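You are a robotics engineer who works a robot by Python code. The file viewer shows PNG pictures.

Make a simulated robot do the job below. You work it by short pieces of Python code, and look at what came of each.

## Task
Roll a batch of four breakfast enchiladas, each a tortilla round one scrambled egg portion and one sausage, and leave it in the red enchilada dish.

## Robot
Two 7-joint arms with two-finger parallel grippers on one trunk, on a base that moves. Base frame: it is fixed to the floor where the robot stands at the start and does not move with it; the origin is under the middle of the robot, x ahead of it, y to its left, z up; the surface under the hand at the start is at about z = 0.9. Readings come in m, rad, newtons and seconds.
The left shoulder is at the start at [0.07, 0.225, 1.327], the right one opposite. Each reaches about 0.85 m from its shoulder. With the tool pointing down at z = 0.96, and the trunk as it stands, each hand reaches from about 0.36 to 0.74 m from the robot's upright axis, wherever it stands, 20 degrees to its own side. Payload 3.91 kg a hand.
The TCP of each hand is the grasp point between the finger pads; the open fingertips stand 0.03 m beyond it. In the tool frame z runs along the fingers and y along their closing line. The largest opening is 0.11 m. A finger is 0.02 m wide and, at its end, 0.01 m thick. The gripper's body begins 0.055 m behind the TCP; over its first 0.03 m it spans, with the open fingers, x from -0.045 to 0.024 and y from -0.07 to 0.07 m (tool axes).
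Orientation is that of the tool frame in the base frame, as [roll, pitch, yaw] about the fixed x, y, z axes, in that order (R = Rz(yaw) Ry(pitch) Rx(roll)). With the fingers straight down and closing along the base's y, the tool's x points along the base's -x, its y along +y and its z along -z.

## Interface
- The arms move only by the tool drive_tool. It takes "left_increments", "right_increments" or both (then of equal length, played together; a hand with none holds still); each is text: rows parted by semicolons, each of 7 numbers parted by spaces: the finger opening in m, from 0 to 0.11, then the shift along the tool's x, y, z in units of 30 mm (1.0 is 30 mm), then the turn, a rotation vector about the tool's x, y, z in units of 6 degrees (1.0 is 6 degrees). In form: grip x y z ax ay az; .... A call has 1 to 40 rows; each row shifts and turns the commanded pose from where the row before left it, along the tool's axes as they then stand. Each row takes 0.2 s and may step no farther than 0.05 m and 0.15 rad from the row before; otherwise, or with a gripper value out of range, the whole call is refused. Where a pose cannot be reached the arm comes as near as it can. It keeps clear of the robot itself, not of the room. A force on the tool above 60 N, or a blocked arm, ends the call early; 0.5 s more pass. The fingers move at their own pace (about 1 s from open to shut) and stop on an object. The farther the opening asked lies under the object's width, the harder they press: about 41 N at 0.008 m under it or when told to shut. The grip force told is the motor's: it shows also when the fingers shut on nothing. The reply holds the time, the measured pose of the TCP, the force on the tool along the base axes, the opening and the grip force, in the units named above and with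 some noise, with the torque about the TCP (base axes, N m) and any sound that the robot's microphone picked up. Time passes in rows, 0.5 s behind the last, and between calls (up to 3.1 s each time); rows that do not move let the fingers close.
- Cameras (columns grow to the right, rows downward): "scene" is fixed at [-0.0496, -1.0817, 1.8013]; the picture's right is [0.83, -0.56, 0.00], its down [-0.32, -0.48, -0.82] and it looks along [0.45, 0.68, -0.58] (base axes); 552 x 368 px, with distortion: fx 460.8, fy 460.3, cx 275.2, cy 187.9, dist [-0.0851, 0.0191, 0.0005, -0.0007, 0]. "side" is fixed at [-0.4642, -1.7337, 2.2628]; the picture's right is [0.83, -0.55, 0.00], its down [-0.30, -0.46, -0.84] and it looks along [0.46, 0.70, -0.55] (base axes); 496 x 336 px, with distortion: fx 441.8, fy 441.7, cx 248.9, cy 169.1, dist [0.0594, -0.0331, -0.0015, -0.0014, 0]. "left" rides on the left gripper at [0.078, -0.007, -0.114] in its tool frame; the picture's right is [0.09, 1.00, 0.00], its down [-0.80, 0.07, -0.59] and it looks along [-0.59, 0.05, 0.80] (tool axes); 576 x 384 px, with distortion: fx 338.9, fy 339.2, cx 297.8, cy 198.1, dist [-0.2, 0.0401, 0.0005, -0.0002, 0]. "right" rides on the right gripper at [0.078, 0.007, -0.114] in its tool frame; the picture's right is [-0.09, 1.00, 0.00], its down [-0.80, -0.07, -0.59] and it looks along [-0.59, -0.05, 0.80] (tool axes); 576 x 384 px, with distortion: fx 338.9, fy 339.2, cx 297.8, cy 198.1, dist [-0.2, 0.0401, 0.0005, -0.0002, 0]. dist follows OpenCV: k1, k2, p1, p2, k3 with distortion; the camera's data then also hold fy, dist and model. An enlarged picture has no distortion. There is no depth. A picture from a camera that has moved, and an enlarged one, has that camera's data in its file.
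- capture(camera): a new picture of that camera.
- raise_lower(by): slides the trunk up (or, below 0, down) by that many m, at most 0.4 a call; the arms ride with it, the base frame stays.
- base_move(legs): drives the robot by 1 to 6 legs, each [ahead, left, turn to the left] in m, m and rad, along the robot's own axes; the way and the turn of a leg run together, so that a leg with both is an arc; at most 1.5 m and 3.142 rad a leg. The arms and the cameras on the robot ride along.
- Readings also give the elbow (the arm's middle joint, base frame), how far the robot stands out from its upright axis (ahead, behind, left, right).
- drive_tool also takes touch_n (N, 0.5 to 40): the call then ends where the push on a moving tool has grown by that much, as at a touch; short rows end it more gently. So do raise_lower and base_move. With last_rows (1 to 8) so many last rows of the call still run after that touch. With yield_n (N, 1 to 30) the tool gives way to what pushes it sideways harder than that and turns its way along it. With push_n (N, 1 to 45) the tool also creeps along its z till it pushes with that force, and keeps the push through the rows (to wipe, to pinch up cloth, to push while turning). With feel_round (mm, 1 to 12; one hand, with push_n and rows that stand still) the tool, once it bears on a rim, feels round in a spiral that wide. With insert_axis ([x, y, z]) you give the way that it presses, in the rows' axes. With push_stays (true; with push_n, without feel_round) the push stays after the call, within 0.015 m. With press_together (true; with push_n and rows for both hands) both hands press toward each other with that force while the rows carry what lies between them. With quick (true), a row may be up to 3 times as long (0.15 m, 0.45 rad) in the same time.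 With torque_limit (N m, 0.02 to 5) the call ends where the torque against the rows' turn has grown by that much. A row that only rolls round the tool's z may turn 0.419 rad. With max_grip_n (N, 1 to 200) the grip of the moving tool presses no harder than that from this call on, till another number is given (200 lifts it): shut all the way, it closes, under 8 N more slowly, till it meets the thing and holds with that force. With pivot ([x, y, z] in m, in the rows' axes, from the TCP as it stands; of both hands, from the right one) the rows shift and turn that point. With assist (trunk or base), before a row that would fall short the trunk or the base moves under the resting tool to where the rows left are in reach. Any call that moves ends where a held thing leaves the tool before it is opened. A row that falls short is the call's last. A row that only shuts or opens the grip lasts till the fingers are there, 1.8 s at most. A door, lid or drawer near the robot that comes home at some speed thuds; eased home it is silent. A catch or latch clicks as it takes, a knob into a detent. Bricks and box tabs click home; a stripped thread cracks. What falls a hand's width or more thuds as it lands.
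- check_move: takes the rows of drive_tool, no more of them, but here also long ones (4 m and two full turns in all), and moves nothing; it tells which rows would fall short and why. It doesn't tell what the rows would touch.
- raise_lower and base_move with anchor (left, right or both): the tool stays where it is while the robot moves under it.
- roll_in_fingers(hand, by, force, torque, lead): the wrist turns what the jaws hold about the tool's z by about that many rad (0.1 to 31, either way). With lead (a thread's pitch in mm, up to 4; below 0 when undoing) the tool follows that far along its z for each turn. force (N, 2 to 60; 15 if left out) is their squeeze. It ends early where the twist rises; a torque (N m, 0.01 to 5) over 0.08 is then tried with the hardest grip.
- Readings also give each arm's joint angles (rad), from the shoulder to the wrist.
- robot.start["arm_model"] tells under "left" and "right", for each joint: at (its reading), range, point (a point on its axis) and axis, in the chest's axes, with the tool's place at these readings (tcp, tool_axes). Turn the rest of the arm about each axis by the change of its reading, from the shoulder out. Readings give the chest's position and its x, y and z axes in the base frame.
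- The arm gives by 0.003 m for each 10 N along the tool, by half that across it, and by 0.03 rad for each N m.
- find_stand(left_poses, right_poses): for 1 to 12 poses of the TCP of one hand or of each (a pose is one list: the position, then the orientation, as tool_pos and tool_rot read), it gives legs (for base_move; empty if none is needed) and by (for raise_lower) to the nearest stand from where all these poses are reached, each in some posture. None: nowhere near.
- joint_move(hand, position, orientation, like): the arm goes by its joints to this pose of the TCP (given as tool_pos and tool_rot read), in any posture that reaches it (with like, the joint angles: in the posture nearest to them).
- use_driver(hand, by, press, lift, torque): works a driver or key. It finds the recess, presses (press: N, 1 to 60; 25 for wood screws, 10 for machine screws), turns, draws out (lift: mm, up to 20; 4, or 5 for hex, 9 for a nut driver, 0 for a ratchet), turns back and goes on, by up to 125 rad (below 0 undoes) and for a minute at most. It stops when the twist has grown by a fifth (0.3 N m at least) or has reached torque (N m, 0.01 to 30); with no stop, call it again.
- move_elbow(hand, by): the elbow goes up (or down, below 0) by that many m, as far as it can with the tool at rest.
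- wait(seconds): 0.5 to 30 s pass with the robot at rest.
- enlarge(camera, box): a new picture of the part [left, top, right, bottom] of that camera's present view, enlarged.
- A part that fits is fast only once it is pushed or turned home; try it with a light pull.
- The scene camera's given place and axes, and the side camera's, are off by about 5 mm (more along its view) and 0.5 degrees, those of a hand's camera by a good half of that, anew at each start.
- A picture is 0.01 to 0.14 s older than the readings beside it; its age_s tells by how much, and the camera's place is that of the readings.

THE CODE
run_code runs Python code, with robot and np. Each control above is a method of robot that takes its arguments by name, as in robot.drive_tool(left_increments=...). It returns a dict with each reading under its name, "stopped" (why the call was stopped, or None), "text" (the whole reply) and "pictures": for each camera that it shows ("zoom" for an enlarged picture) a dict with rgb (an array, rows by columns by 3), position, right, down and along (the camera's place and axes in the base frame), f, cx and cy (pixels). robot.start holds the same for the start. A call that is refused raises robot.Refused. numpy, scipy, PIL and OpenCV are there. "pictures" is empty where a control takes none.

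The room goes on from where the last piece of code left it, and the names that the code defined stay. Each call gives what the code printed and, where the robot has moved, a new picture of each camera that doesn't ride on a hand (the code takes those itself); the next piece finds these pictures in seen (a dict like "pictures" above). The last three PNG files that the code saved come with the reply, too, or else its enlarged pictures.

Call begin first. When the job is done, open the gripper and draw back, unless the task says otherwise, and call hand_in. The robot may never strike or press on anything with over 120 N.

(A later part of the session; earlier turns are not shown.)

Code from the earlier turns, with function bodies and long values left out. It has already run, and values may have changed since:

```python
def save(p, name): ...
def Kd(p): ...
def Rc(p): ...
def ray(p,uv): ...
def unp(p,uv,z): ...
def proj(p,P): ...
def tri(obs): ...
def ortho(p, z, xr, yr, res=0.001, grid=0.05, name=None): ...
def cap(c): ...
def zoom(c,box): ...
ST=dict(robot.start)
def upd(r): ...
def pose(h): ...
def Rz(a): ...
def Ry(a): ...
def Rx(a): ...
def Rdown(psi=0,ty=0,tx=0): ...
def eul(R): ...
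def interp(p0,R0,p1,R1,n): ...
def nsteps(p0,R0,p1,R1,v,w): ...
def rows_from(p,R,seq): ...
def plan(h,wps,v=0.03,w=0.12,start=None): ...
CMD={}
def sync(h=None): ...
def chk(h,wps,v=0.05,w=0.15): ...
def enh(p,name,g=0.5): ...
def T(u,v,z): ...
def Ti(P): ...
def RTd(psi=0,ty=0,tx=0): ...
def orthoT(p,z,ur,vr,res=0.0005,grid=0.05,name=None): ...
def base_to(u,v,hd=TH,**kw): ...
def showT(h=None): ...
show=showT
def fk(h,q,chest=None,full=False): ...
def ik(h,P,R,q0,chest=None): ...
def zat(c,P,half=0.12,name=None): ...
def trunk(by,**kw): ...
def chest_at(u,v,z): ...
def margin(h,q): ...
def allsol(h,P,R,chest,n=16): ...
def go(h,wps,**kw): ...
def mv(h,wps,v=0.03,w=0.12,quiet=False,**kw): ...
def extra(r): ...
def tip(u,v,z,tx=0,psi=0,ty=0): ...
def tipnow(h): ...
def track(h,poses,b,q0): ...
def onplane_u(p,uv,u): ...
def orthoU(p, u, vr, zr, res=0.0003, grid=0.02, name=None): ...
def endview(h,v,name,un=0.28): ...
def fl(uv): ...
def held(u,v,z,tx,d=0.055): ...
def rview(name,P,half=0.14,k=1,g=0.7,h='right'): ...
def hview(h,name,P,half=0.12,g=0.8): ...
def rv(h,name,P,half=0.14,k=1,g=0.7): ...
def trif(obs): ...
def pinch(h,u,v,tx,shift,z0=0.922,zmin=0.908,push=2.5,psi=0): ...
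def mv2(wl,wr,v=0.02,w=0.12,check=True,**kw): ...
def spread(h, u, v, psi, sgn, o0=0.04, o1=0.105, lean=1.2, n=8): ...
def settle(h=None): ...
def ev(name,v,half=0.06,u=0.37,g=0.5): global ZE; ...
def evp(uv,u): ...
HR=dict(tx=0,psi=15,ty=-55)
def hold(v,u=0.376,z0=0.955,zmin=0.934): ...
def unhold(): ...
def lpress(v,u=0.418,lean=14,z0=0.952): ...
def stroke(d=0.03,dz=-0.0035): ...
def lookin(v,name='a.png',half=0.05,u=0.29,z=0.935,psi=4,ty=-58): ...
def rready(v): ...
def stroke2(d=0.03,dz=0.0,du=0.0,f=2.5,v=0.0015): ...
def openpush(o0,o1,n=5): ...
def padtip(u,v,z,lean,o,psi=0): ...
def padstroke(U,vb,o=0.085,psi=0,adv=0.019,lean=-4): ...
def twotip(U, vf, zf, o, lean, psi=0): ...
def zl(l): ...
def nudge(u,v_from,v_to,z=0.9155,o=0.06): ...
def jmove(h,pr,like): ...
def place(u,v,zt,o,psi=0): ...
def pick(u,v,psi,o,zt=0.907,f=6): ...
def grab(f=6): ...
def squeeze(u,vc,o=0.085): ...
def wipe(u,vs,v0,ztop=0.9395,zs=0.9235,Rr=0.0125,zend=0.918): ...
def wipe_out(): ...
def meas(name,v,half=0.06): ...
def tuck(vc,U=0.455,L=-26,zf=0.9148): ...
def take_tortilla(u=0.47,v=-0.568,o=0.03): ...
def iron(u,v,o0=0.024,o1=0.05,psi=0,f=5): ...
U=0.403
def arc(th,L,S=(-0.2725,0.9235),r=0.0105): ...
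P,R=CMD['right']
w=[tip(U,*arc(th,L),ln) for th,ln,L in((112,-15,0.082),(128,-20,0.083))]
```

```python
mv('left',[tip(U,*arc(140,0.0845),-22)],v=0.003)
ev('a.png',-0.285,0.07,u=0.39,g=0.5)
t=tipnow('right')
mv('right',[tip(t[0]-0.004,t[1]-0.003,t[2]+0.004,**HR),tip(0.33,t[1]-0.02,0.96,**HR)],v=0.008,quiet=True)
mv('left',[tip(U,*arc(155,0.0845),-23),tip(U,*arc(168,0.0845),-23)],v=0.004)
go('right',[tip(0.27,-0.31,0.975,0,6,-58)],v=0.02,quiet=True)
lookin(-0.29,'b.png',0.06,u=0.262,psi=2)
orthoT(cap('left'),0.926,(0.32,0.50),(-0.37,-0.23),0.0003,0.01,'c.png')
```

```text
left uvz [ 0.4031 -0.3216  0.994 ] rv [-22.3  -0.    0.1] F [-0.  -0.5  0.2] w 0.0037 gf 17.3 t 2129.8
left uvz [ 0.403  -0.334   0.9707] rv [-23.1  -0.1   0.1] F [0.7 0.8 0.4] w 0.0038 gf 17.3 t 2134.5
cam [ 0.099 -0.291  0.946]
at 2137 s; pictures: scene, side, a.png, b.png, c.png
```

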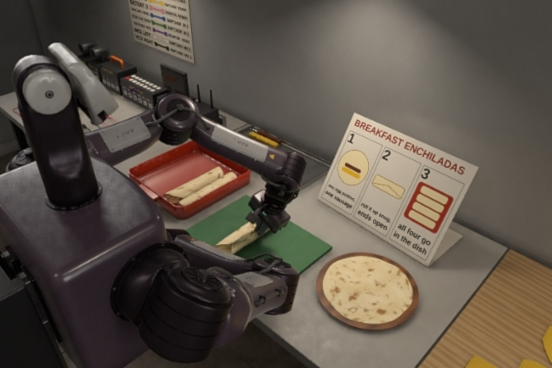

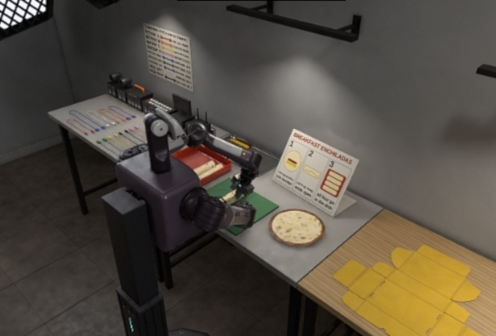

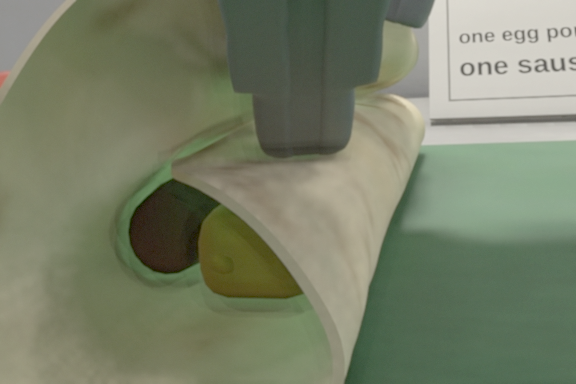

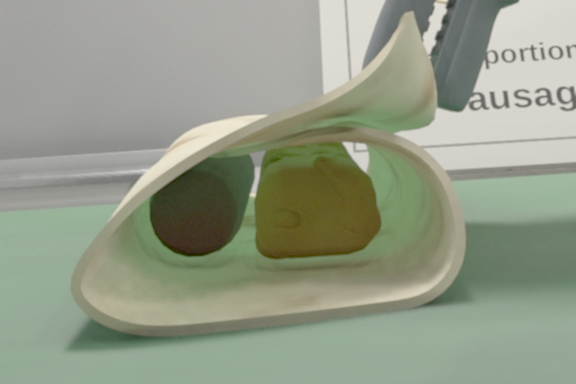

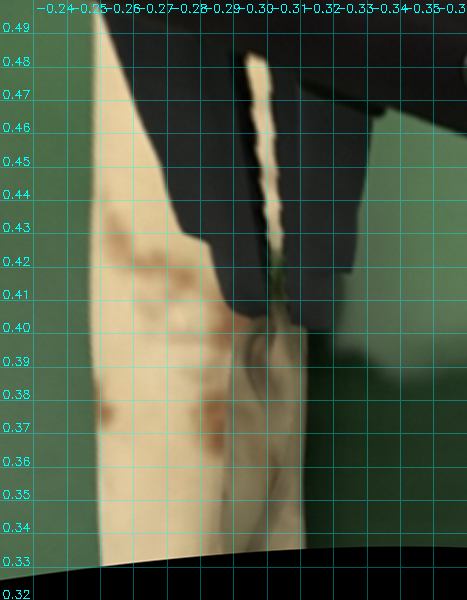

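```python
s_=evp((195,208),0.35); print(s_,evp((317,205),0.335))
def tread(vs,d=0.022,zl=0.941):
    hold(vs+0.007,u=0.386,z0=0.955,zmin=0.934)
    settle()
    tl=tipnow('left'); tr=tipnow('right'); 
    mv2([tip(tl[0],tl[1]-d/2,tl[2]-0.001,-23),tip(tl[0],tl[1]-d,min(zl,tl[2]),-23)],[tip(tr[0],tr[1]-d/2,tr[2]-0.0007,**HR),tip(tr[0],tr[1]-d,tr[2]-0.0005,**HR)],v=0.002,touch_n=8)
    print(tipnow('right'),tipnow('left'))
go('right',[tip(0.262,-0.29,0.965,0,4,-58)],v=0.02,quiet=True)
rready(-0.262)
tread(-0.2735)
ev('a.png',-0.30,0.07,g=0.45)
orthoT(cap('left'),0.926,(0.32,0.50),(-0.39,-0.25),0.0003,0.01,'c.png')
```

```text
[ 0.35   -0.2715  0.9246] [ 0.335  -0.2956  0.9249]
offset right [-0.0004  0.0003  0.0034]
  >> stopped in row 6 (right hand): the force on the tool changed by as much as was asked; the commanded pose now lies on the row's line, as far along as the tool got
right uvz [ 0.3635 -0.2711  0.9625] rv [ -7.  -55.1 -14. ] F [0.7 0.1 2.6] w 0.0001 gf 31.7 t 2144.6
hold tip [ 0.3873 -0.2648  0.9455]
offset left [ 0.0007  0.0007 -0.0007]
offset right [0.0012 0.0018 0.0008]
left uvz [ 0.4047 -0.3557  0.9674] rv [-23.1  -0.1   0.1] F [-0.1  0.8 -0.3] w 0.0038 gf 17.3 t 2147.8
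right uvz [ 0.3633 -0.2931  0.9615] rv [ -7.  -55.  -14.2] F [-0.4  1.1  1.2] w 0.0001 gf 32.3 t 2147.8
[ 0.3871 -0.2868  0.9444] [ 0.4047 -0.3439  0.9398]
at 2148 s; pictures: scene, side, a.png, c.png
```

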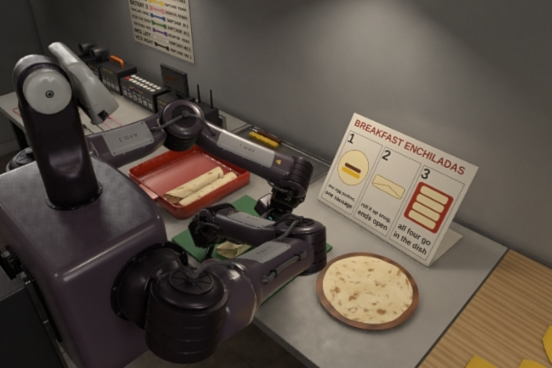

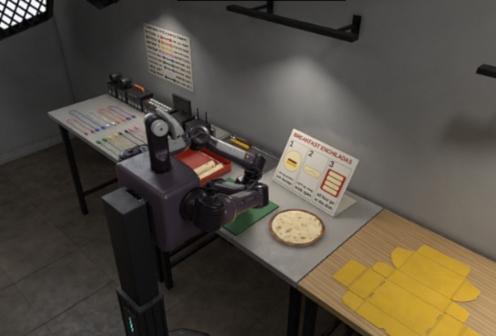

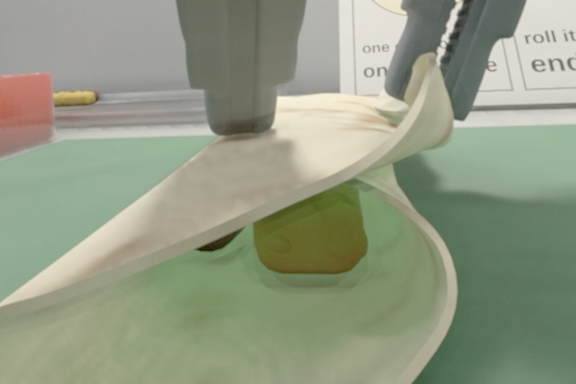

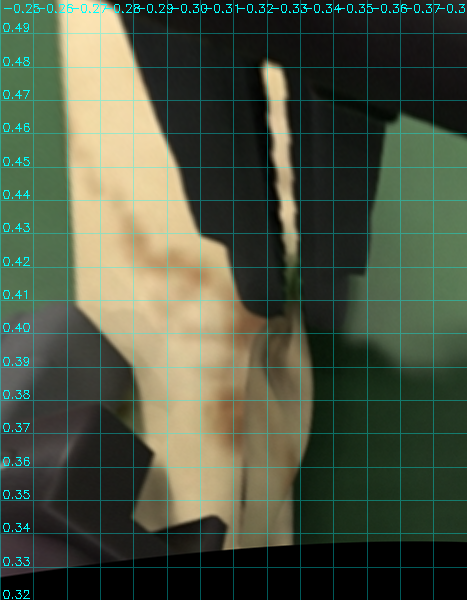

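```python
t=tipnow('right')
mv('right',[tip(t[0]-0.002,t[1],t[2]+0.012,**HR)],v=0.01,quiet=True)
tread(-0.2865,zl=0.938)
unhold()
go('right',[tip(0.27,-0.33,0.975,0,6,-58)],v=0.02,quiet=True)
lookin(-0.328,'b.png',0.07,u=0.262,psi=5)
orthoT(cap('left'),0.926,(0.32,0.50),(-0.41,-0.27),0.0003,0.01,'c.png')
```

```text
offset right [-0.0008 -0.0011 -0.0002]
  >> stopped in row 6 (right hand): the force on the tool changed by as much as was asked; the commanded pose now lies on the row's line, as far along as the tool got
right uvz [ 0.3615 -0.2862  0.9607] rv [ -7.1 -55.  -14.2] F [-0.7  0.   2.4] w 0.0001 gf 31.9 t 2153.0
hold tip [ 0.3853 -0.2798  0.9436]
offset left [-0.0008  0.0009 -0.0017]
offset right [-0.0007 -0.0003  0.0008]
left uvz [ 0.4035 -0.3778  0.9659] rv [-23.1  -0.1   0.1] F [ 0.2  0.5 -0.2] w 0.0038 gf 17.2 t 2156.7
right uvz [ 0.3617 -0.3088  0.9607] rv [ -7.1 -55.1 -14.1] F [-0.9  1.6  2.3] w 0.0001 gf 31.3 t 2156.7
[ 0.3855 -0.3024  0.9437] [ 0.4035 -0.3661  0.9383]
cam [ 0.098 -0.34   0.941]
at 2161 s; pictures: scene, side, b.png, c.png
```

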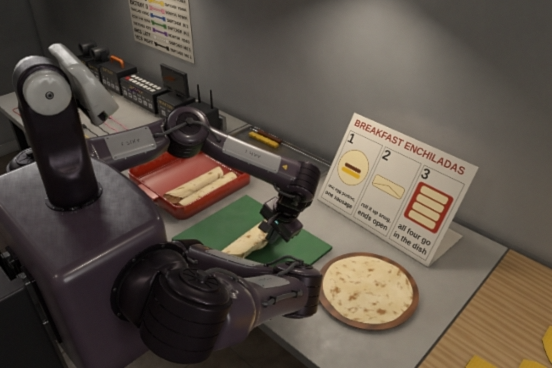

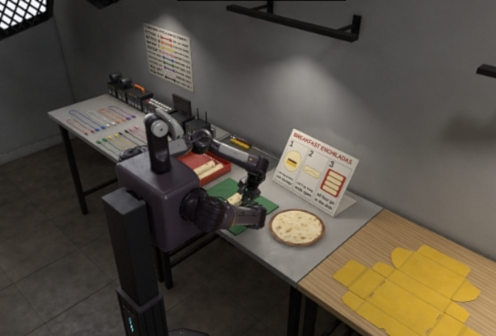

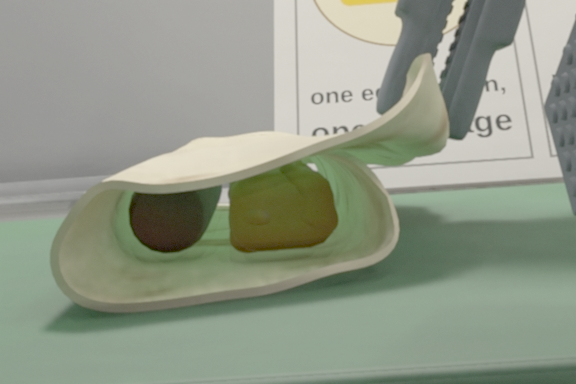

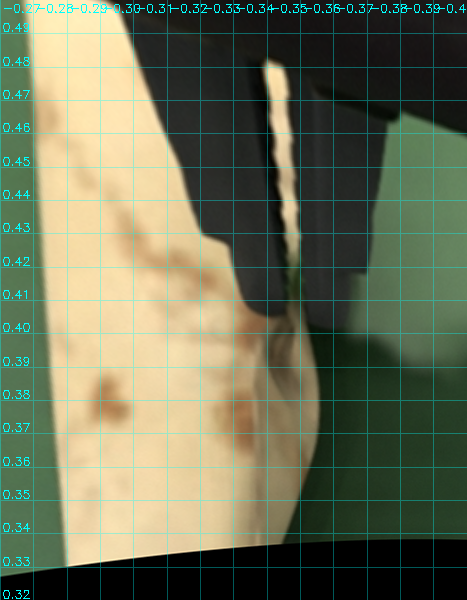

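```python
settle('left')
mv('left',[tip(U,-0.366,0.929,-23),tip(U,-0.364,0.923,-20)],v=0.003,touch_n=3)
mv('left',[(None,None,0.016,1),(None,None,0.016,2),tip(U,-0.380,0.955,-20)],v=0.008,max_grip_n=200)
go('left',[tip(0.39,-0.35,1.03,0)+(0.11,),(None,None,0.11,1)],v=0.03,quiet=True)
ev('a.png',-0.335,0.07,g=0.45)
orthoT(cap('left'),0.922,(0.30,0.54),(-0.42,-0.26),res=0.0004,grid=0.01,name='c.png')
zat('scene',T(0.41,-0.34,0.93),0.13,'b.png')
```

```text
offset left [ 0.0007 -0.001   0.0004]
left uvz [ 0.4038 -0.376   0.9518] rv [-20.    0.    0.2] F [-0.2 -0.1  1. ] w 0.0035 gf 16.7 t 2163.7
left uvz [ 0.4035 -0.3906  0.9839] rv [-19.8  -0.1   0.4] F [0.9 1.1 0.6] w 0.0157 gf 0.1 t 2166.4
at 2168 s; pictures: scene, side, a.png, c.png, b.png
```

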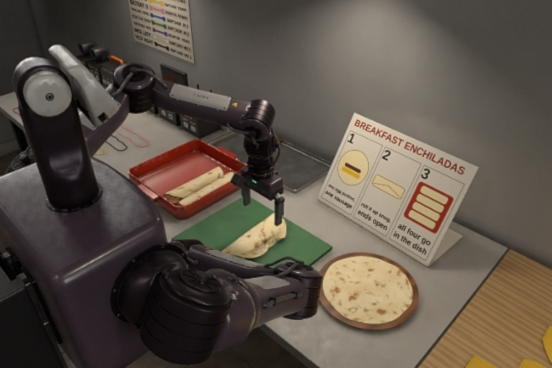

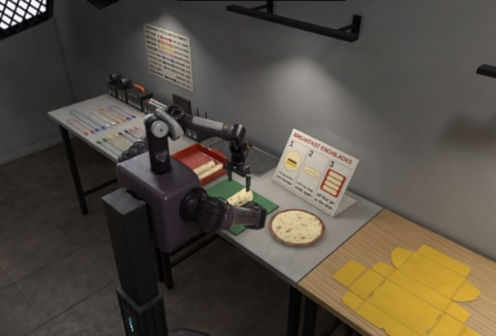

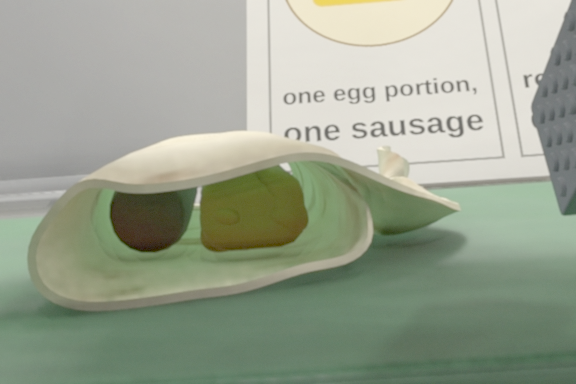

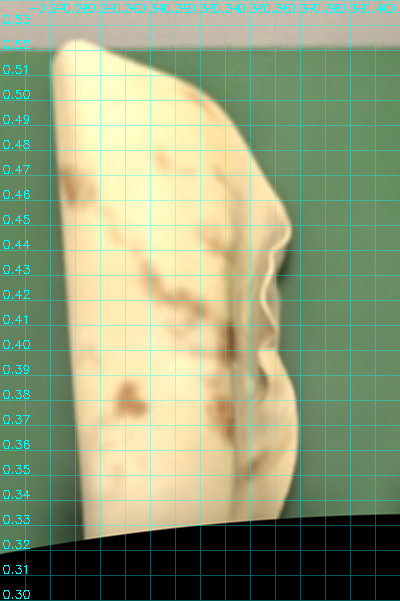

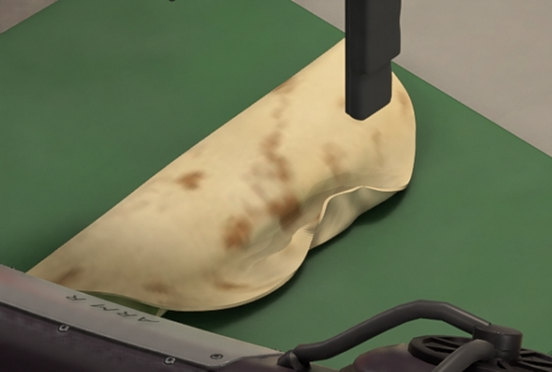

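```python
e_=evp((254,210),0.335); print(e_)
go('right',[tip(0.262,-0.32,0.965,0,4,-58)],v=0.02,quiet=True)
rready(-0.305)
hold(-0.322,u=0.35,z0=0.958)
def hemwipe(u,v0,v1,zt=0.9155):
    go('left',[tip(u,v0,0.965)+(0.0,),(None,None,0.0,1),tip(u,v0,0.945)],v=0.025,quiet=True,max_grip_n=200)
    settle('left')
    w=[tip(u,v0,0.932),tip(u,v0-0.006,0.921),tip(u,v0-0.013,zt),tip(u,v1,zt)]
    chk('left',w,v=0.01)
    mv('left',w,v=0.003,touch_n=5); print(tipnow('left'))
    t=tipnow('left'); mv('left',[tip(u,t[1]-0.003,0.95)],v=0.012,quiet=True)
hemwipe(0.412,-0.352,-0.398)
go('left',[tip(0.41,-0.35,1.02,0)+(0.09,),(None,None,0.09,1)],v=0.03,quiet=True)
orthoT(cap('left'),0.918,(0.33,0.54),(-0.42,-0.26),res=0.0004,grid=0.01,name='c.png')
ev('a.png',-0.35,0.07,u=0.39,g=0.5)
```

```text
[ 0.335  -0.3285  0.9236]
offset right [ 0.0002 -0.0015 -0.0005]
  >> stopped in row 8 (right hand): the force on the tool changed by as much as was asked; the commanded pose now lies on the row's line, as far along as the tool got
right uvz [ 0.326  -0.3275  0.9623] rv [ -6.9 -55.1 -14. ] F [ 0.7 -0.9  2.4] w 0.0004 gf 21.7 t 2175.7
hold tip [ 0.3499 -0.3213  0.9453]
offset left [ 0.0008 -0.      0.0013]
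every row is in reach
  >> stopped in row 16 (left hand): the force on the tool changed by as much as was asked; the commanded pose now lies on the row's line, as far along as the tool got
left uvz [ 0.4132 -0.3675  0.9466] rv [-0.1 -0.2  0.6] F [0.3 1.3 3.2] w 0.0 gf 32.0 t 2181.3
[ 0.4133 -0.3675  0.9166]
at 2185 s; pictures: scene, side, c.png, a.png
```

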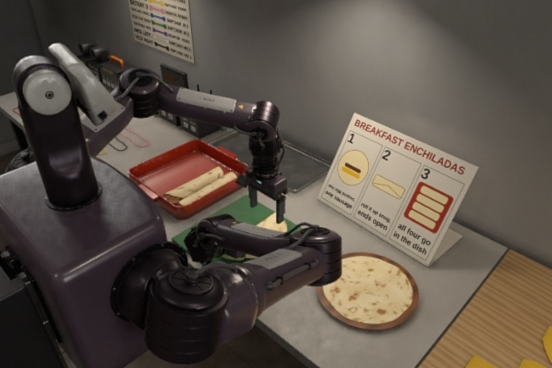

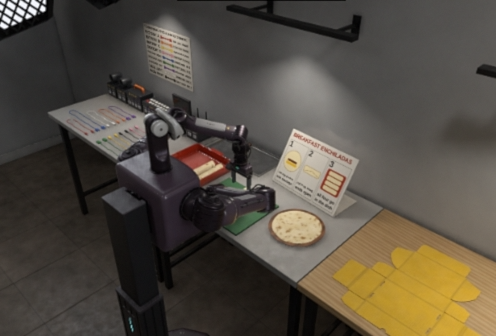

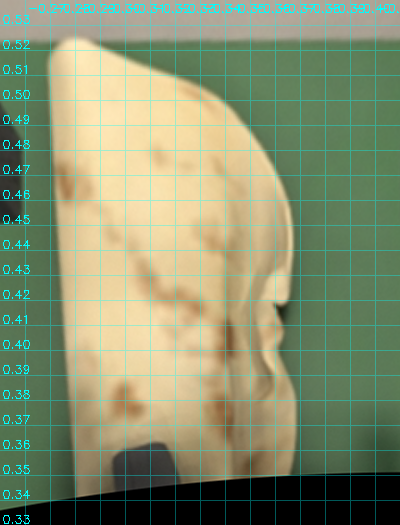

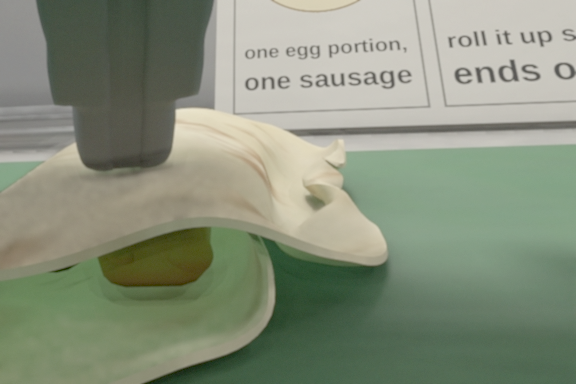

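```python
go('left',[tip(0.42,-0.37,0.975,-10)+(0.09,)],v=0.03,quiet=True)
hview('left','b.png',T(0.405,-0.365,0.92),0.045)
ev('a.png',-0.365,0.035,u=0.40,g=0.6)
zat('side',T(0.41,-0.36,0.92),0.05,'c.png')
```

```text
at 2186 s; pictures: scene, side, b.png, a.png, c.png
```

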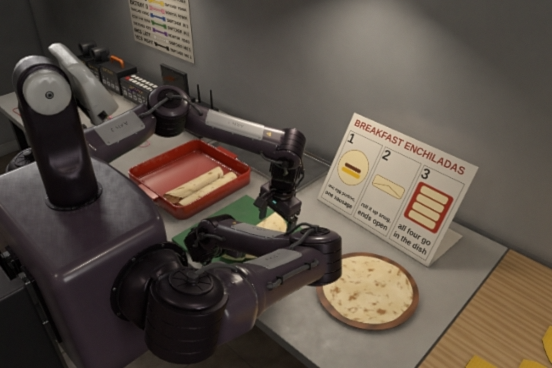

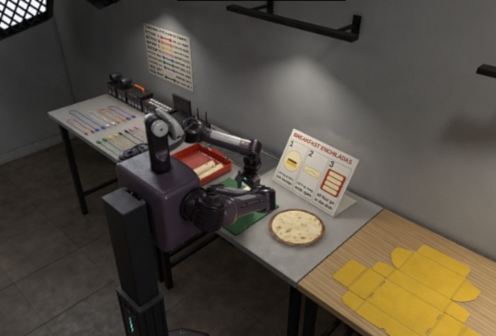

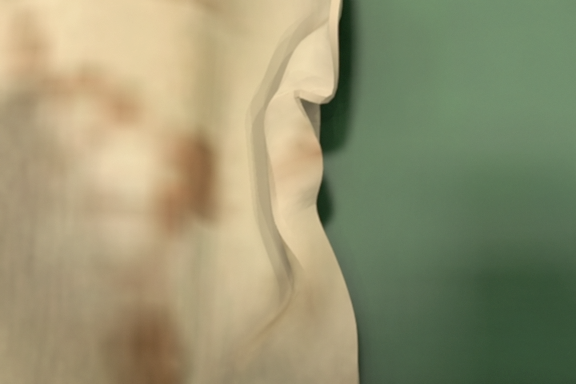

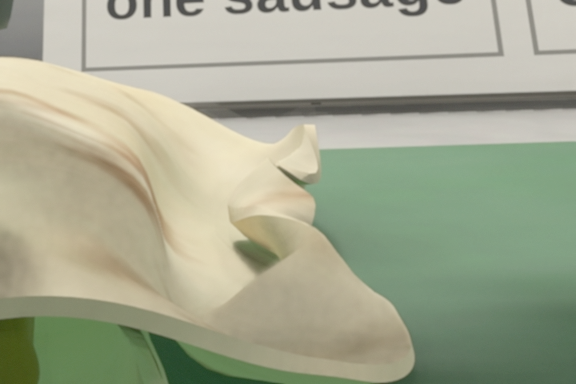

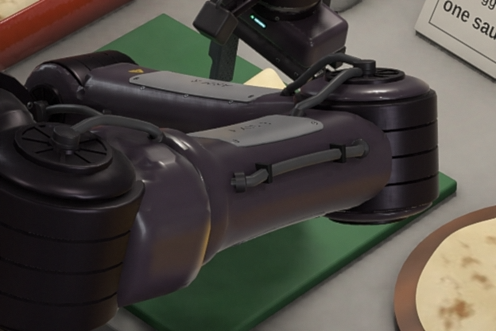

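```python
uu=0.408
go('left',[tip(uu,-0.361,0.955,3)+(0.007,),(None,None,0.007,2),tip(uu,-0.361,0.94,3)],v=0.02,quiet=True,max_grip_n=200)
settle('left')
mv('left',[tip(uu,-0.361,0.911,3)],v=0.002,touch_n=3); print(tipnow('left'))
mv('left',[(None,None,0.007,3)],push_n=4,quiet=True); print(tipnow('left'))
ev('a.png',-0.36,0.04,u=0.40,g=0.6)
P,R=CMD['left']; t=tipnow('left')
mv('left',[tip(uu,-0.374,t[2],0.5)+(0.034,8),(None,None,0.034,3)],push_n=4); print(tipnow('left'))
ev('b.png',-0.36,0.05,u=0.40,g=0.6)
hview('left','c.png',T(0.405,-0.365,0.92),0.06)
```

```text
offset left [ 0.0017  0.0003 -0.0003]
  >> stopped in row 14 (left hand): the force on the tool changed by as much as was asked; the commanded pose now lies on the row's line, as far along as the tool got
left uvz [ 0.4082 -0.3603  0.9462] rv [ 2.7 -0.3  0.5] F [-0.4 -0.3  1.5] w 0.0067 gf 0.0 t 2191.0
[ 0.4084 -0.3618  0.9162]
[ 0.4082 -0.3618  0.9157]
left uvz [ 0.4076 -0.374   0.9453] rv [ 0.3 -0.1  0.3] F [-0.9  0.4  4.2] w 0.0338 gf 0.5 t 2194.2
[ 0.4077 -0.3742  0.9153]
at 2194 s; pictures: scene, side, a.png, b.png, c.png
```

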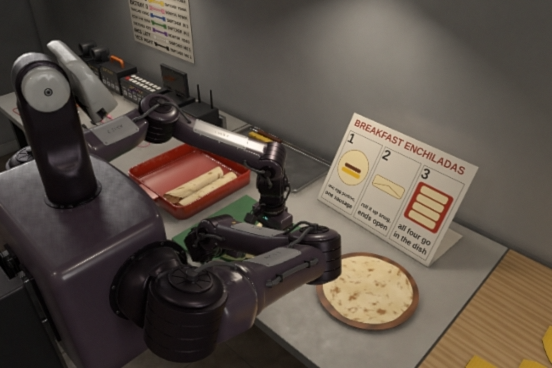

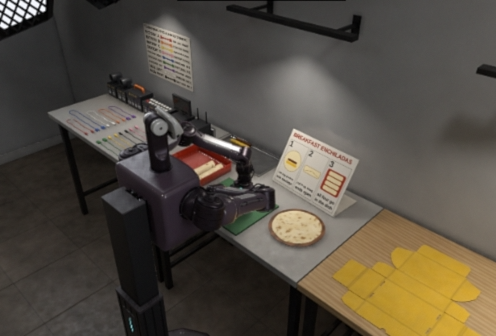

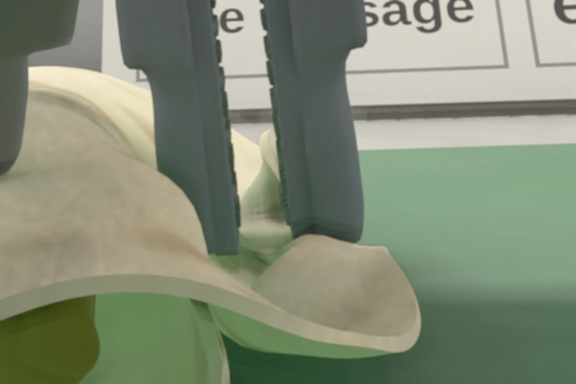

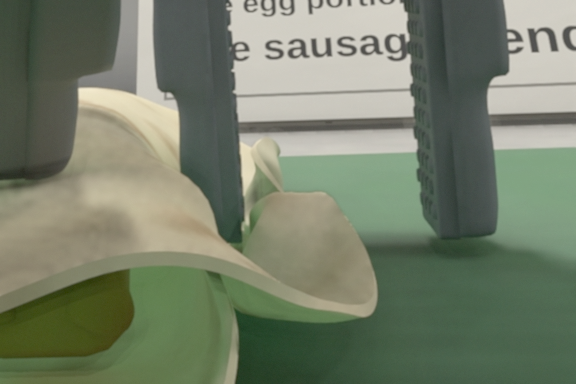

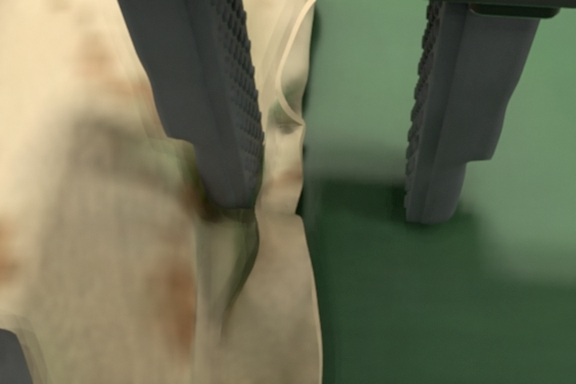

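```python
t=tipnow('left')
mv('left',[tip(uu,t[1]-0.002,0.93,0),tip(uu,t[1]-0.002,0.96,0)],v=0.008,quiet=True)
go('left',[tip(0.42,-0.37,0.98,-12)+(0.09,),(None,None,0.09,2)],v=0.03,quiet=True)
hview('left','b.png',T(0.405,-0.362,0.92),0.05)
ev('a.png',-0.36,0.04,u=0.40,g=0.6)
orthoT(cap('left'),0.918,(0.35,0.47),(-0.41,-0.31),res=0.0002,grid=0.01,name='c.png')
```

```text
at 2197 s; pictures: scene, side, b.png, a.png, c.png
```

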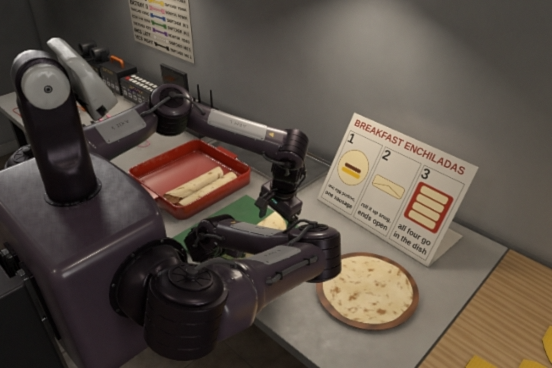

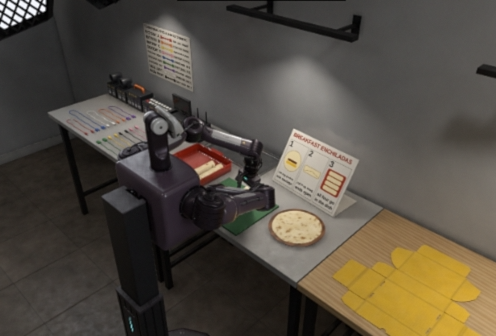

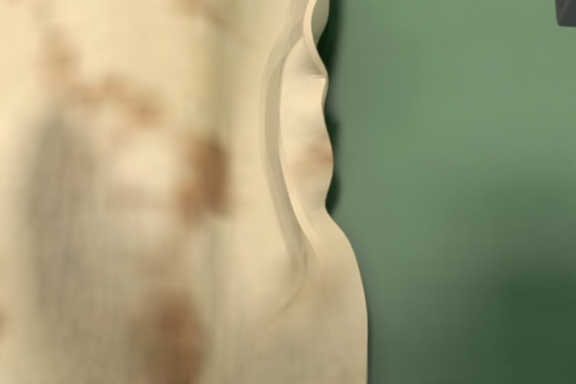

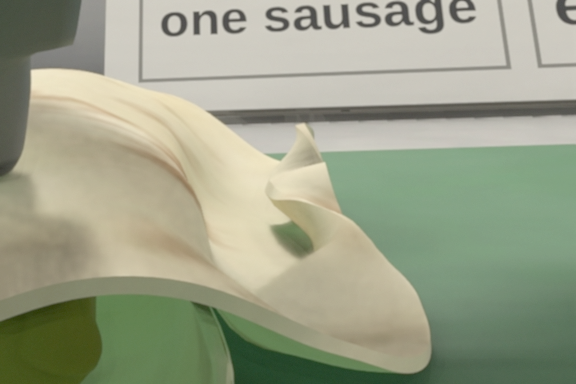

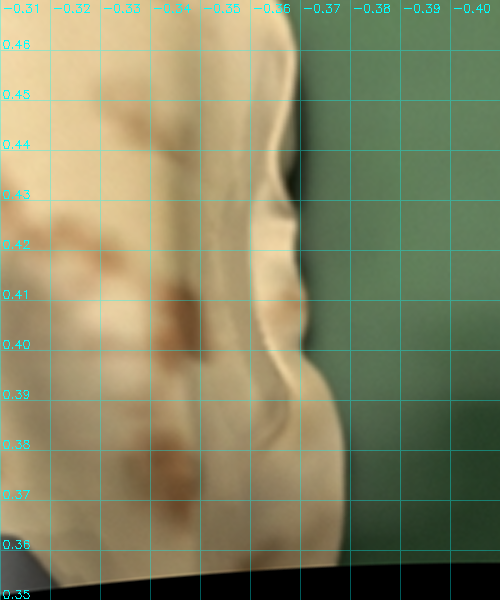

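```python
def sweep(u,vi,v1,z,o=0.05,lean=4):
    # left finger's inner (right) face starts at vi, tip height z
    f=lambda v,zz: twotip(u,v,zz,o,lean)
    go('left',[f(vi,0.96)+(o,),(None,None,o,2),f(vi,0.942)],v=0.02,quiet=True,max_grip_n=200)
    settle('left')
    mv('left',[f(vi+0.001,0.93),f(vi,0.922)],v=0.003,touch_n=3,quiet=True)
    ev('a.png',-0.36,0.04,u=0.40,g=0.6)
    mv('left',[f(vi-0.004,z+0.001),f(vi-0.012,z),f(v1,z-0.001)],v=0.002,touch_n=5); print(tipnow('left'))
    ev('b.png',-0.37,0.05,u=0.40,g=0.6)
    P,R=CMD['left']; mv('left',[(P+np.array([0,0,0.04]),R)],v=0.012,quiet=True)
sweep(0.41,-0.3575,-0.405,0.9175)
go('left',[tip(0.42,-0.37,0.98,-12)+(0.09,),(None,None,0.09,2)],v=0.03,quiet=True)
orthoT(cap('left'),0.918,(0.35,0.47),(-0.41,-0.31),res=0.0002,grid=0.01,name='c.png')
```

```text
offset left [-0.0007 -0.0001  0.    ]
left uvz [ 0.4088 -0.4272  0.9463] rv [ 3.4 -0.4  0.3] F [-0.1  1.8  1.5] w 0.0497 gf 0.7 t 2207.3
[ 0.409  -0.429   0.9164]
at 2211 s; pictures: scene, side, a.png, b.png, c.png
```

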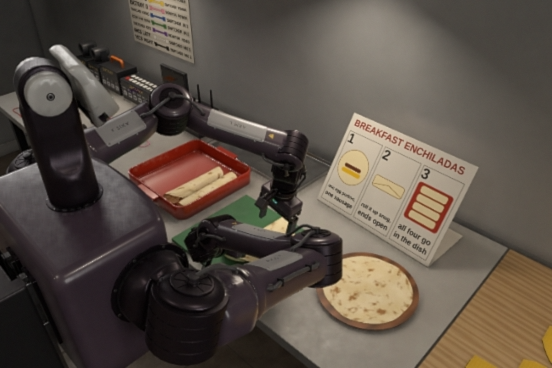

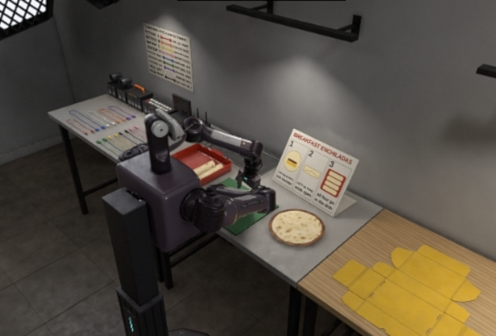

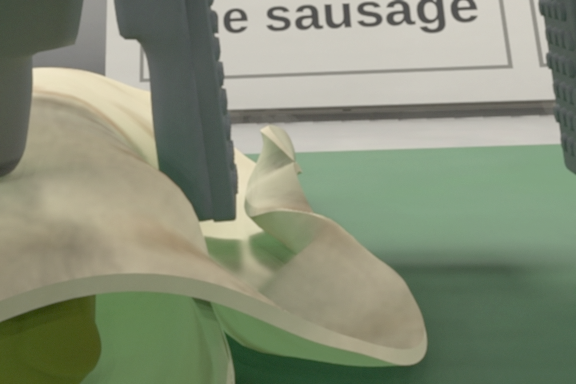

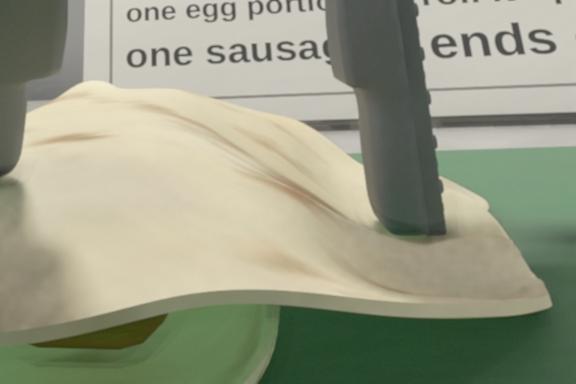

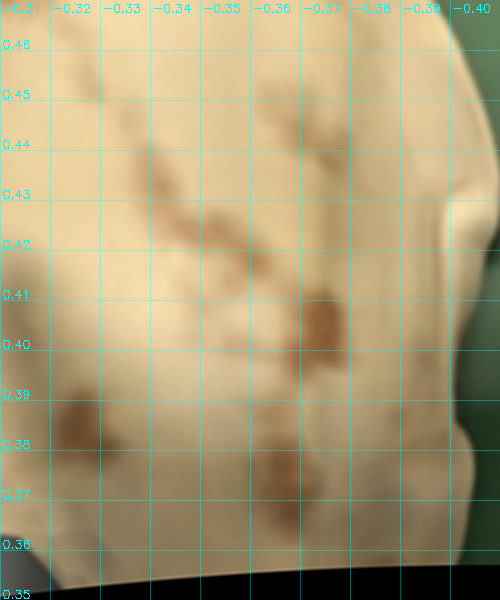

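```python
unhold()
go('left',[tip(0.39,-0.36,1.05,0)+(0.11,),(None,None,0.11,1)],v=0.03,quiet=True)
go('right',[tip(0.27,-0.33,0.975,0,6,-58)],v=0.02,quiet=True)
lookin(-0.34,'a.png',0.08,u=0.262,psi=0)
orthoT(cap('left'),0.922,(0.30,0.54),(-0.44,-0.26),res=0.0004,grid=0.01,name='c.png')
zat('scene',T(0.41,-0.35,0.93),0.13,'b.png')
```

```text
cam [ 0.1   -0.337  0.944]
at 2217 s; pictures: scene, side, a.png, c.png, b.png
```

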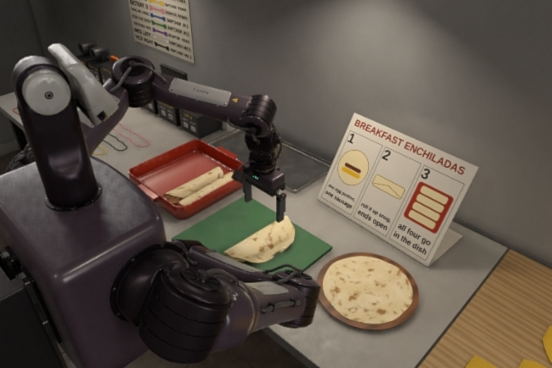

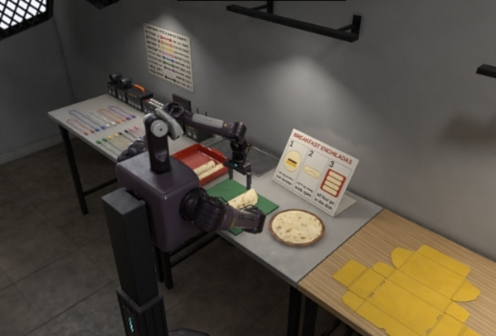

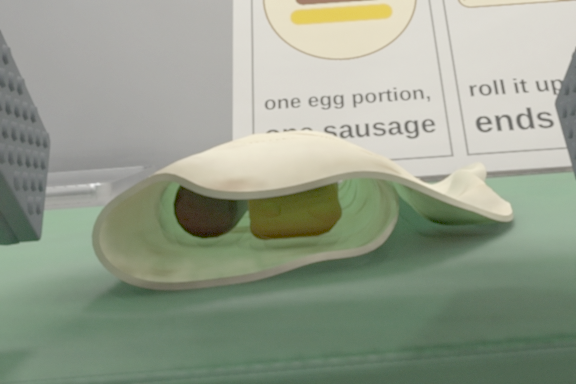

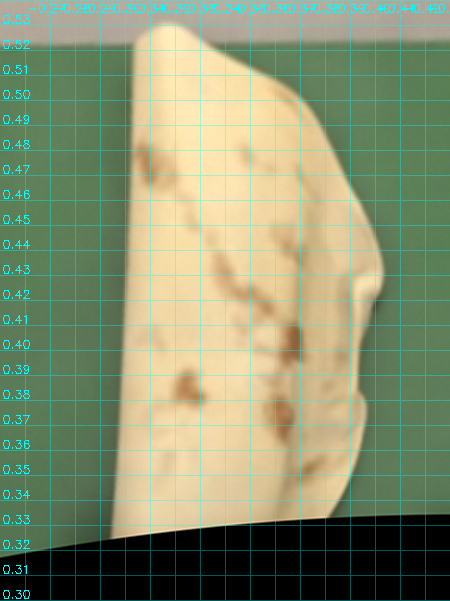

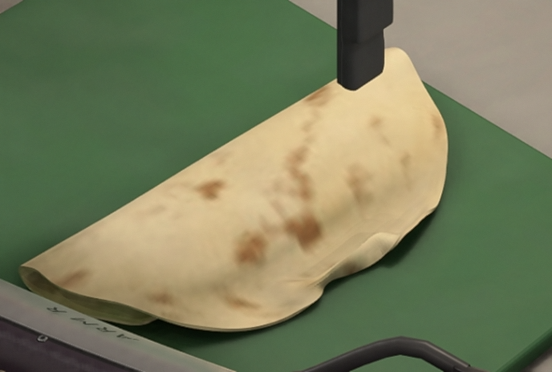

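```python
U=0.411; V=-0.3415; PS=-2.5
go('left',[tip(U,V,0.97,3.5,PS)+(0.076,),(None,None,0.076,2),tip(U,V,0.95,3.5,PS)],v=0.02,quiet=True,max_grip_n=200)
settle('left')
mv('left',[tip(U,V,0.938,3.5,PS)],v=0.005,touch_n=3,quiet=True)
mv('left',[tip(U,V,0.9185,3.5,PS)],v=0.003,touch_n=3)
print(tipnow('left'))
ev('a.png',-0.345,0.08,g=0.45)
mv('left',[(None,None,0.02,1),(None,None,0.02,3)],max_grip_n=8)
ev('b.png',-0.345,0.08,g=0.45)
mv('left',[tip(U,V,0.955,3.5,PS)],v=0.005)
ZE=hview('right','c.png',T(0.37,-0.345,0.945),0.08,0.45)
```

```text
offset left [ 0.0013  0.0001 -0.002 ]
left uvz [ 0.4083 -0.3399  0.9504] rv [ 3.2 -0.1  2.7] F [-0.5 -1.2 -0.7] w 0.0759 gf 0.1 t 2223.2
[ 0.4083 -0.3416  0.9204]
left uvz [ 0.4095 -0.3381  0.9484] rv [3.4 0.  2.7] F [ 0.6 -0.2 -1.1] w 0.0511 gf 10.6 t 2226.1
left uvz [ 0.4096 -0.3388  0.9857] rv [ 3.3 -0.1  2.7] F [-0.  -0.5 -0.9] w 0.051 gf 9.7 t 2228.2
at 2228 s; pictures: scene, side, a.png, b.png, c.png
```

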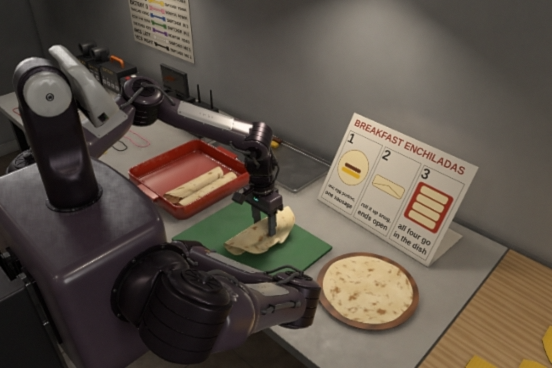

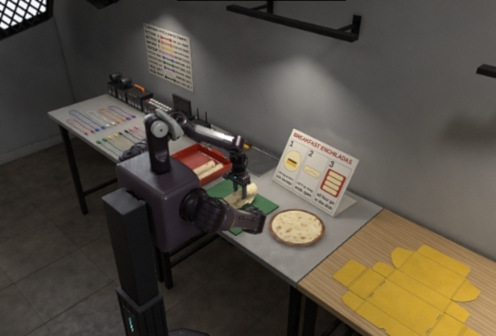

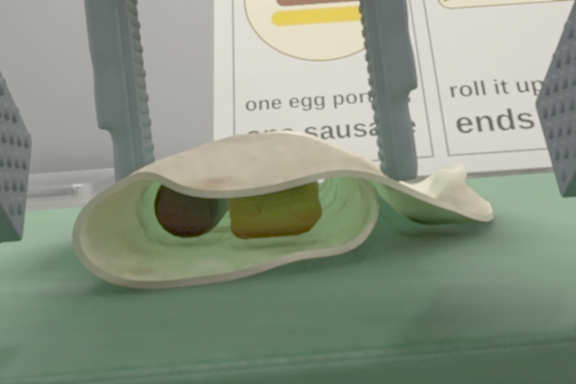

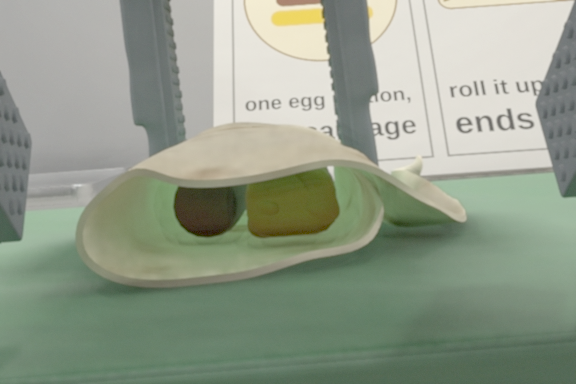

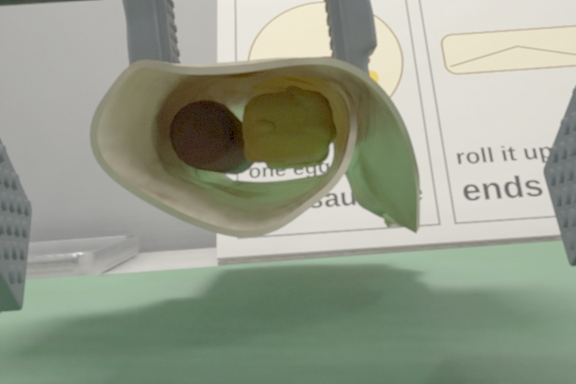

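```python
go('left',[tip(0.41,-0.32,0.968,0,0)],v=0.01,w=0.05,quiet=True)
r=upd(robot.base_move(legs=[[-0.008,-0.075,0]],anchor='left')); extra(r)
upd(robot.wait(seconds=0.5)); sync()
print(Ti(list(ST['robot x, y, heading'][:2])+[0]))
lookin(-0.35,'a.png',0.08,u=0.262,psi=6)
go('left',[tip(0.41,-0.295,0.97,-38,0)],v=0.008,w=0.05)
settle('left')
mv('left',[tip(0.41,-0.295,0.958,-38,0),tip(0.41,-0.306,0.948,-38,0)],v=0.003,touch_n=4)
ZE=hview('right','a.png',T(0.37,-0.32,0.935),0.08,0.45)
mv('left',[tip(0.41,-0.318,0.941,-37,0),tip(0.41,-0.332,0.936,-34,0)],v=0.003,touch_n=4)
ZE=hview('right','b.png',T(0.37,-0.33,0.935),0.08,0.45)
zat('scene',T(0.41,-0.33,0.94),0.14,'c.png')
```

```text
[-0.16177405 -0.54272513  0.        ]
cam [ 0.098 -0.365  0.945]
left uvz [ 0.4085 -0.3135  0.9932] rv [-38.2   0.2  -0.2] F [-0.2  0.1 -1.4] w 0.0509 gf 10.1 t 2238.6
offset left [-0.0014 -0.0001 -0.0006]
left uvz [ 0.4094 -0.3224  0.9711] rv [-37.9   0.2  -0.1] F [ 0.7  0.1 -0.8] w 0.0509 gf 9.0 t 2242.4
left uvz [ 0.4113 -0.3471  0.9616] rv [-34.1   0.1  -0.3] F [-0.2  0.2 -0.8] w 0.051 gf 10.6 t 2244.9
at 2245 s; pictures: scene, side, a.png, b.png, c.png
```

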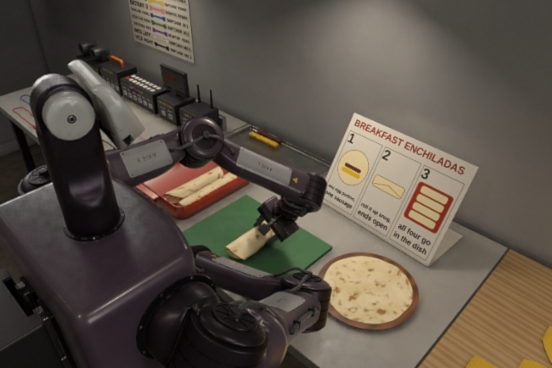

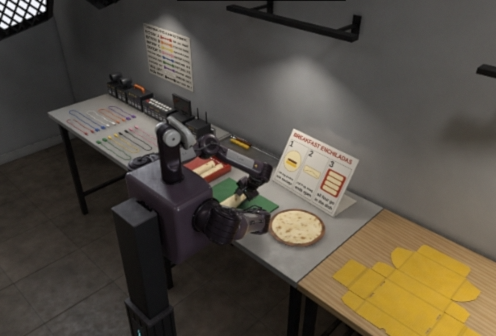

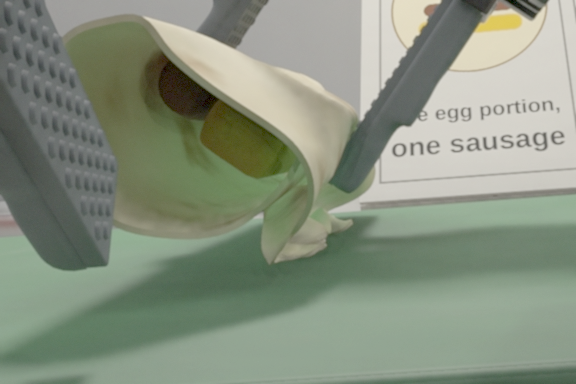

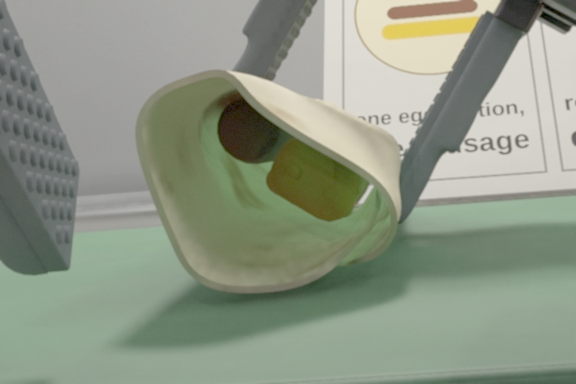

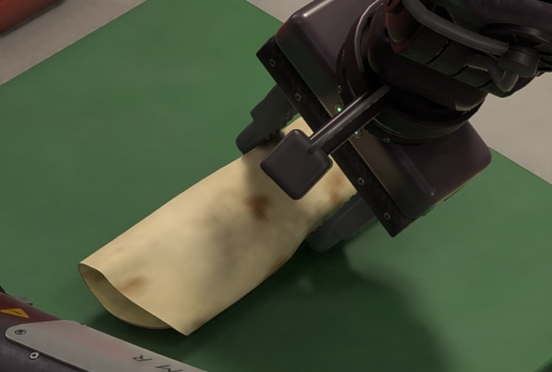

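```python
mv('left',[tip(0.41,-0.342,0.9315,-28,0),tip(0.41,-0.353,0.926,-18,0),tip(0.41,-0.361,0.9215,-8,0),tip(0.41,-0.366,0.9195,0,0)],v=0.003,w=0.04,touch_n=7)
print(tipnow('left'))
ZE=hview('right','a.png',T(0.37,-0.365,0.93),0.06,0.45)
mv('left',[(None,None,0.072,1),(None,None,0.072,3)],max_grip_n=200)
ZE=hview('right','b.png',T(0.37,-0.365,0.93),0.06,0.45)
zat('scene',T(0.41,-0.36,0.94),0.14,'c.png')
```

```text
left uvz [ 0.4105 -0.3642  0.9527] rv [-0.2 -0.1 -0.2] F [-0.6  1.   2.5] w 0.0509 gf 9.4 t 2248.6
[ 0.4106 -0.3641  0.9227]
left uvz [ 0.4113 -0.3652  0.9531] rv [-0.1  0.1 -0.2] F [-0.4  1.2 -1. ] w 0.0719 gf 0.0 t 2250.8
at 2251 s; pictures: scene, side, a.png, b.png, c.png
```

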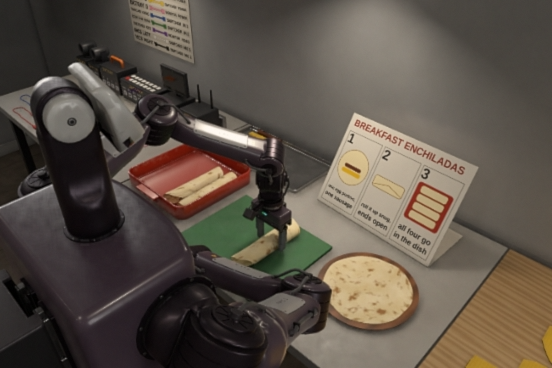

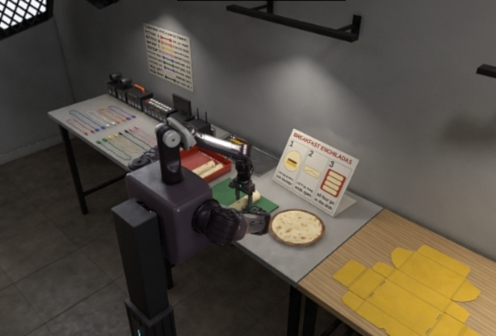

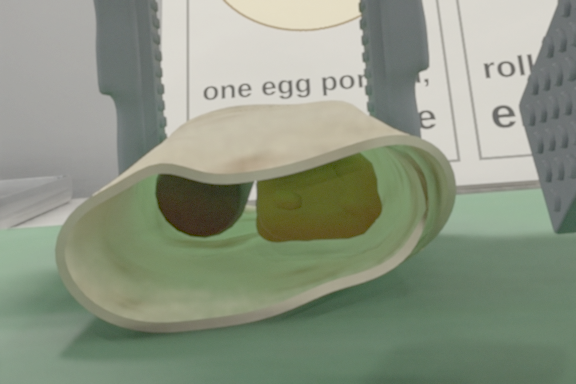

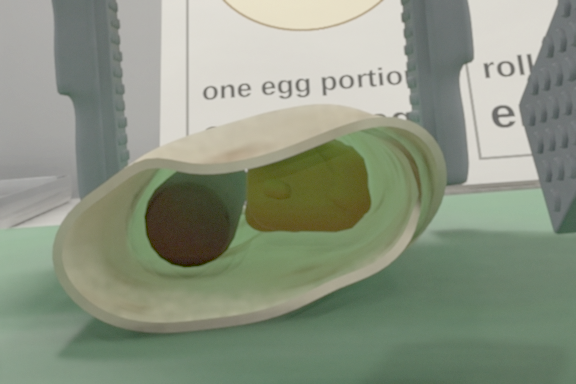

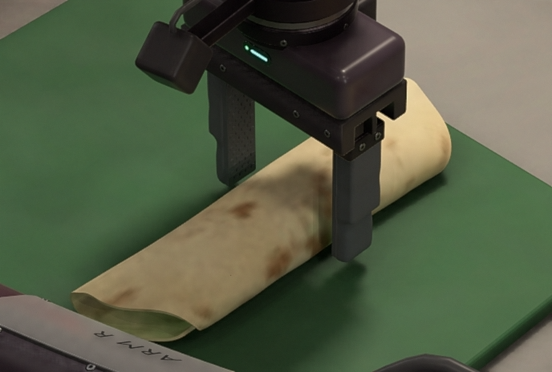

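```python
e_=evp((308,195),0.34); print(e_)
mv('left',[tip(0.41,-0.365,0.965,0)],v=0.01,quiet=True)
go('left',[tip(0.412,-0.374,0.965,0)+(0.0,),(None,None,0.0,3)],v=0.02,quiet=True,max_grip_n=200)
settle('left')
mv('left',[tip(0.412,-0.374,0.93,0)],v=0.002,touch_n=2); print(tipnow('left'))
mv('left',[(None,None,0.0,8)],push_n=6); print(tipnow('left'))
ZE=hview('right','a.png',T(0.37,-0.365,0.93),0.06,0.45)
mv('left',[tip(0.412,-0.374,0.965,0)],v=0.008,quiet=True)
ZE=hview('right','b.png',T(0.37,-0.365,0.93),0.06,0.45)
go('left',[tip(0.40,-0.36,1.02,0)+(0.11,),(None,None,0.11,2)],v=0.02,quiet=True)
orthoT(cap('left'),0.926,(0.30,0.54),(-0.44,-0.28),res=0.0004,grid=0.01,name='c.png')
```

```text
[ 0.34   -0.3702  0.9293]
offset left [0.0006 0.0014 0.0008]
  >> stopped in row 13 (left hand): the force on the tool changed by as much as was asked; the commanded pose now lies on the row's line, as far along as the tool got
left uvz [ 0.4118 -0.3749  0.974 ] rv [-0.1  0.1 -0.2] F [-1.1  0.6  2.3] w 0.0 gf 30.1 t 2257.5
[ 0.4117 -0.3749  0.944 ]
left uvz [ 0.4121 -0.3742  0.973 ] rv [-0.1 -0.1 -0.2] F [-1.5 -0.3  5.5] w 0.0 gf 30.0 t 2259.3
[ 0.4121 -0.3741  0.943 ]
at 2262 s; pictures: scene, side, a.png, b.png, c.png
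```

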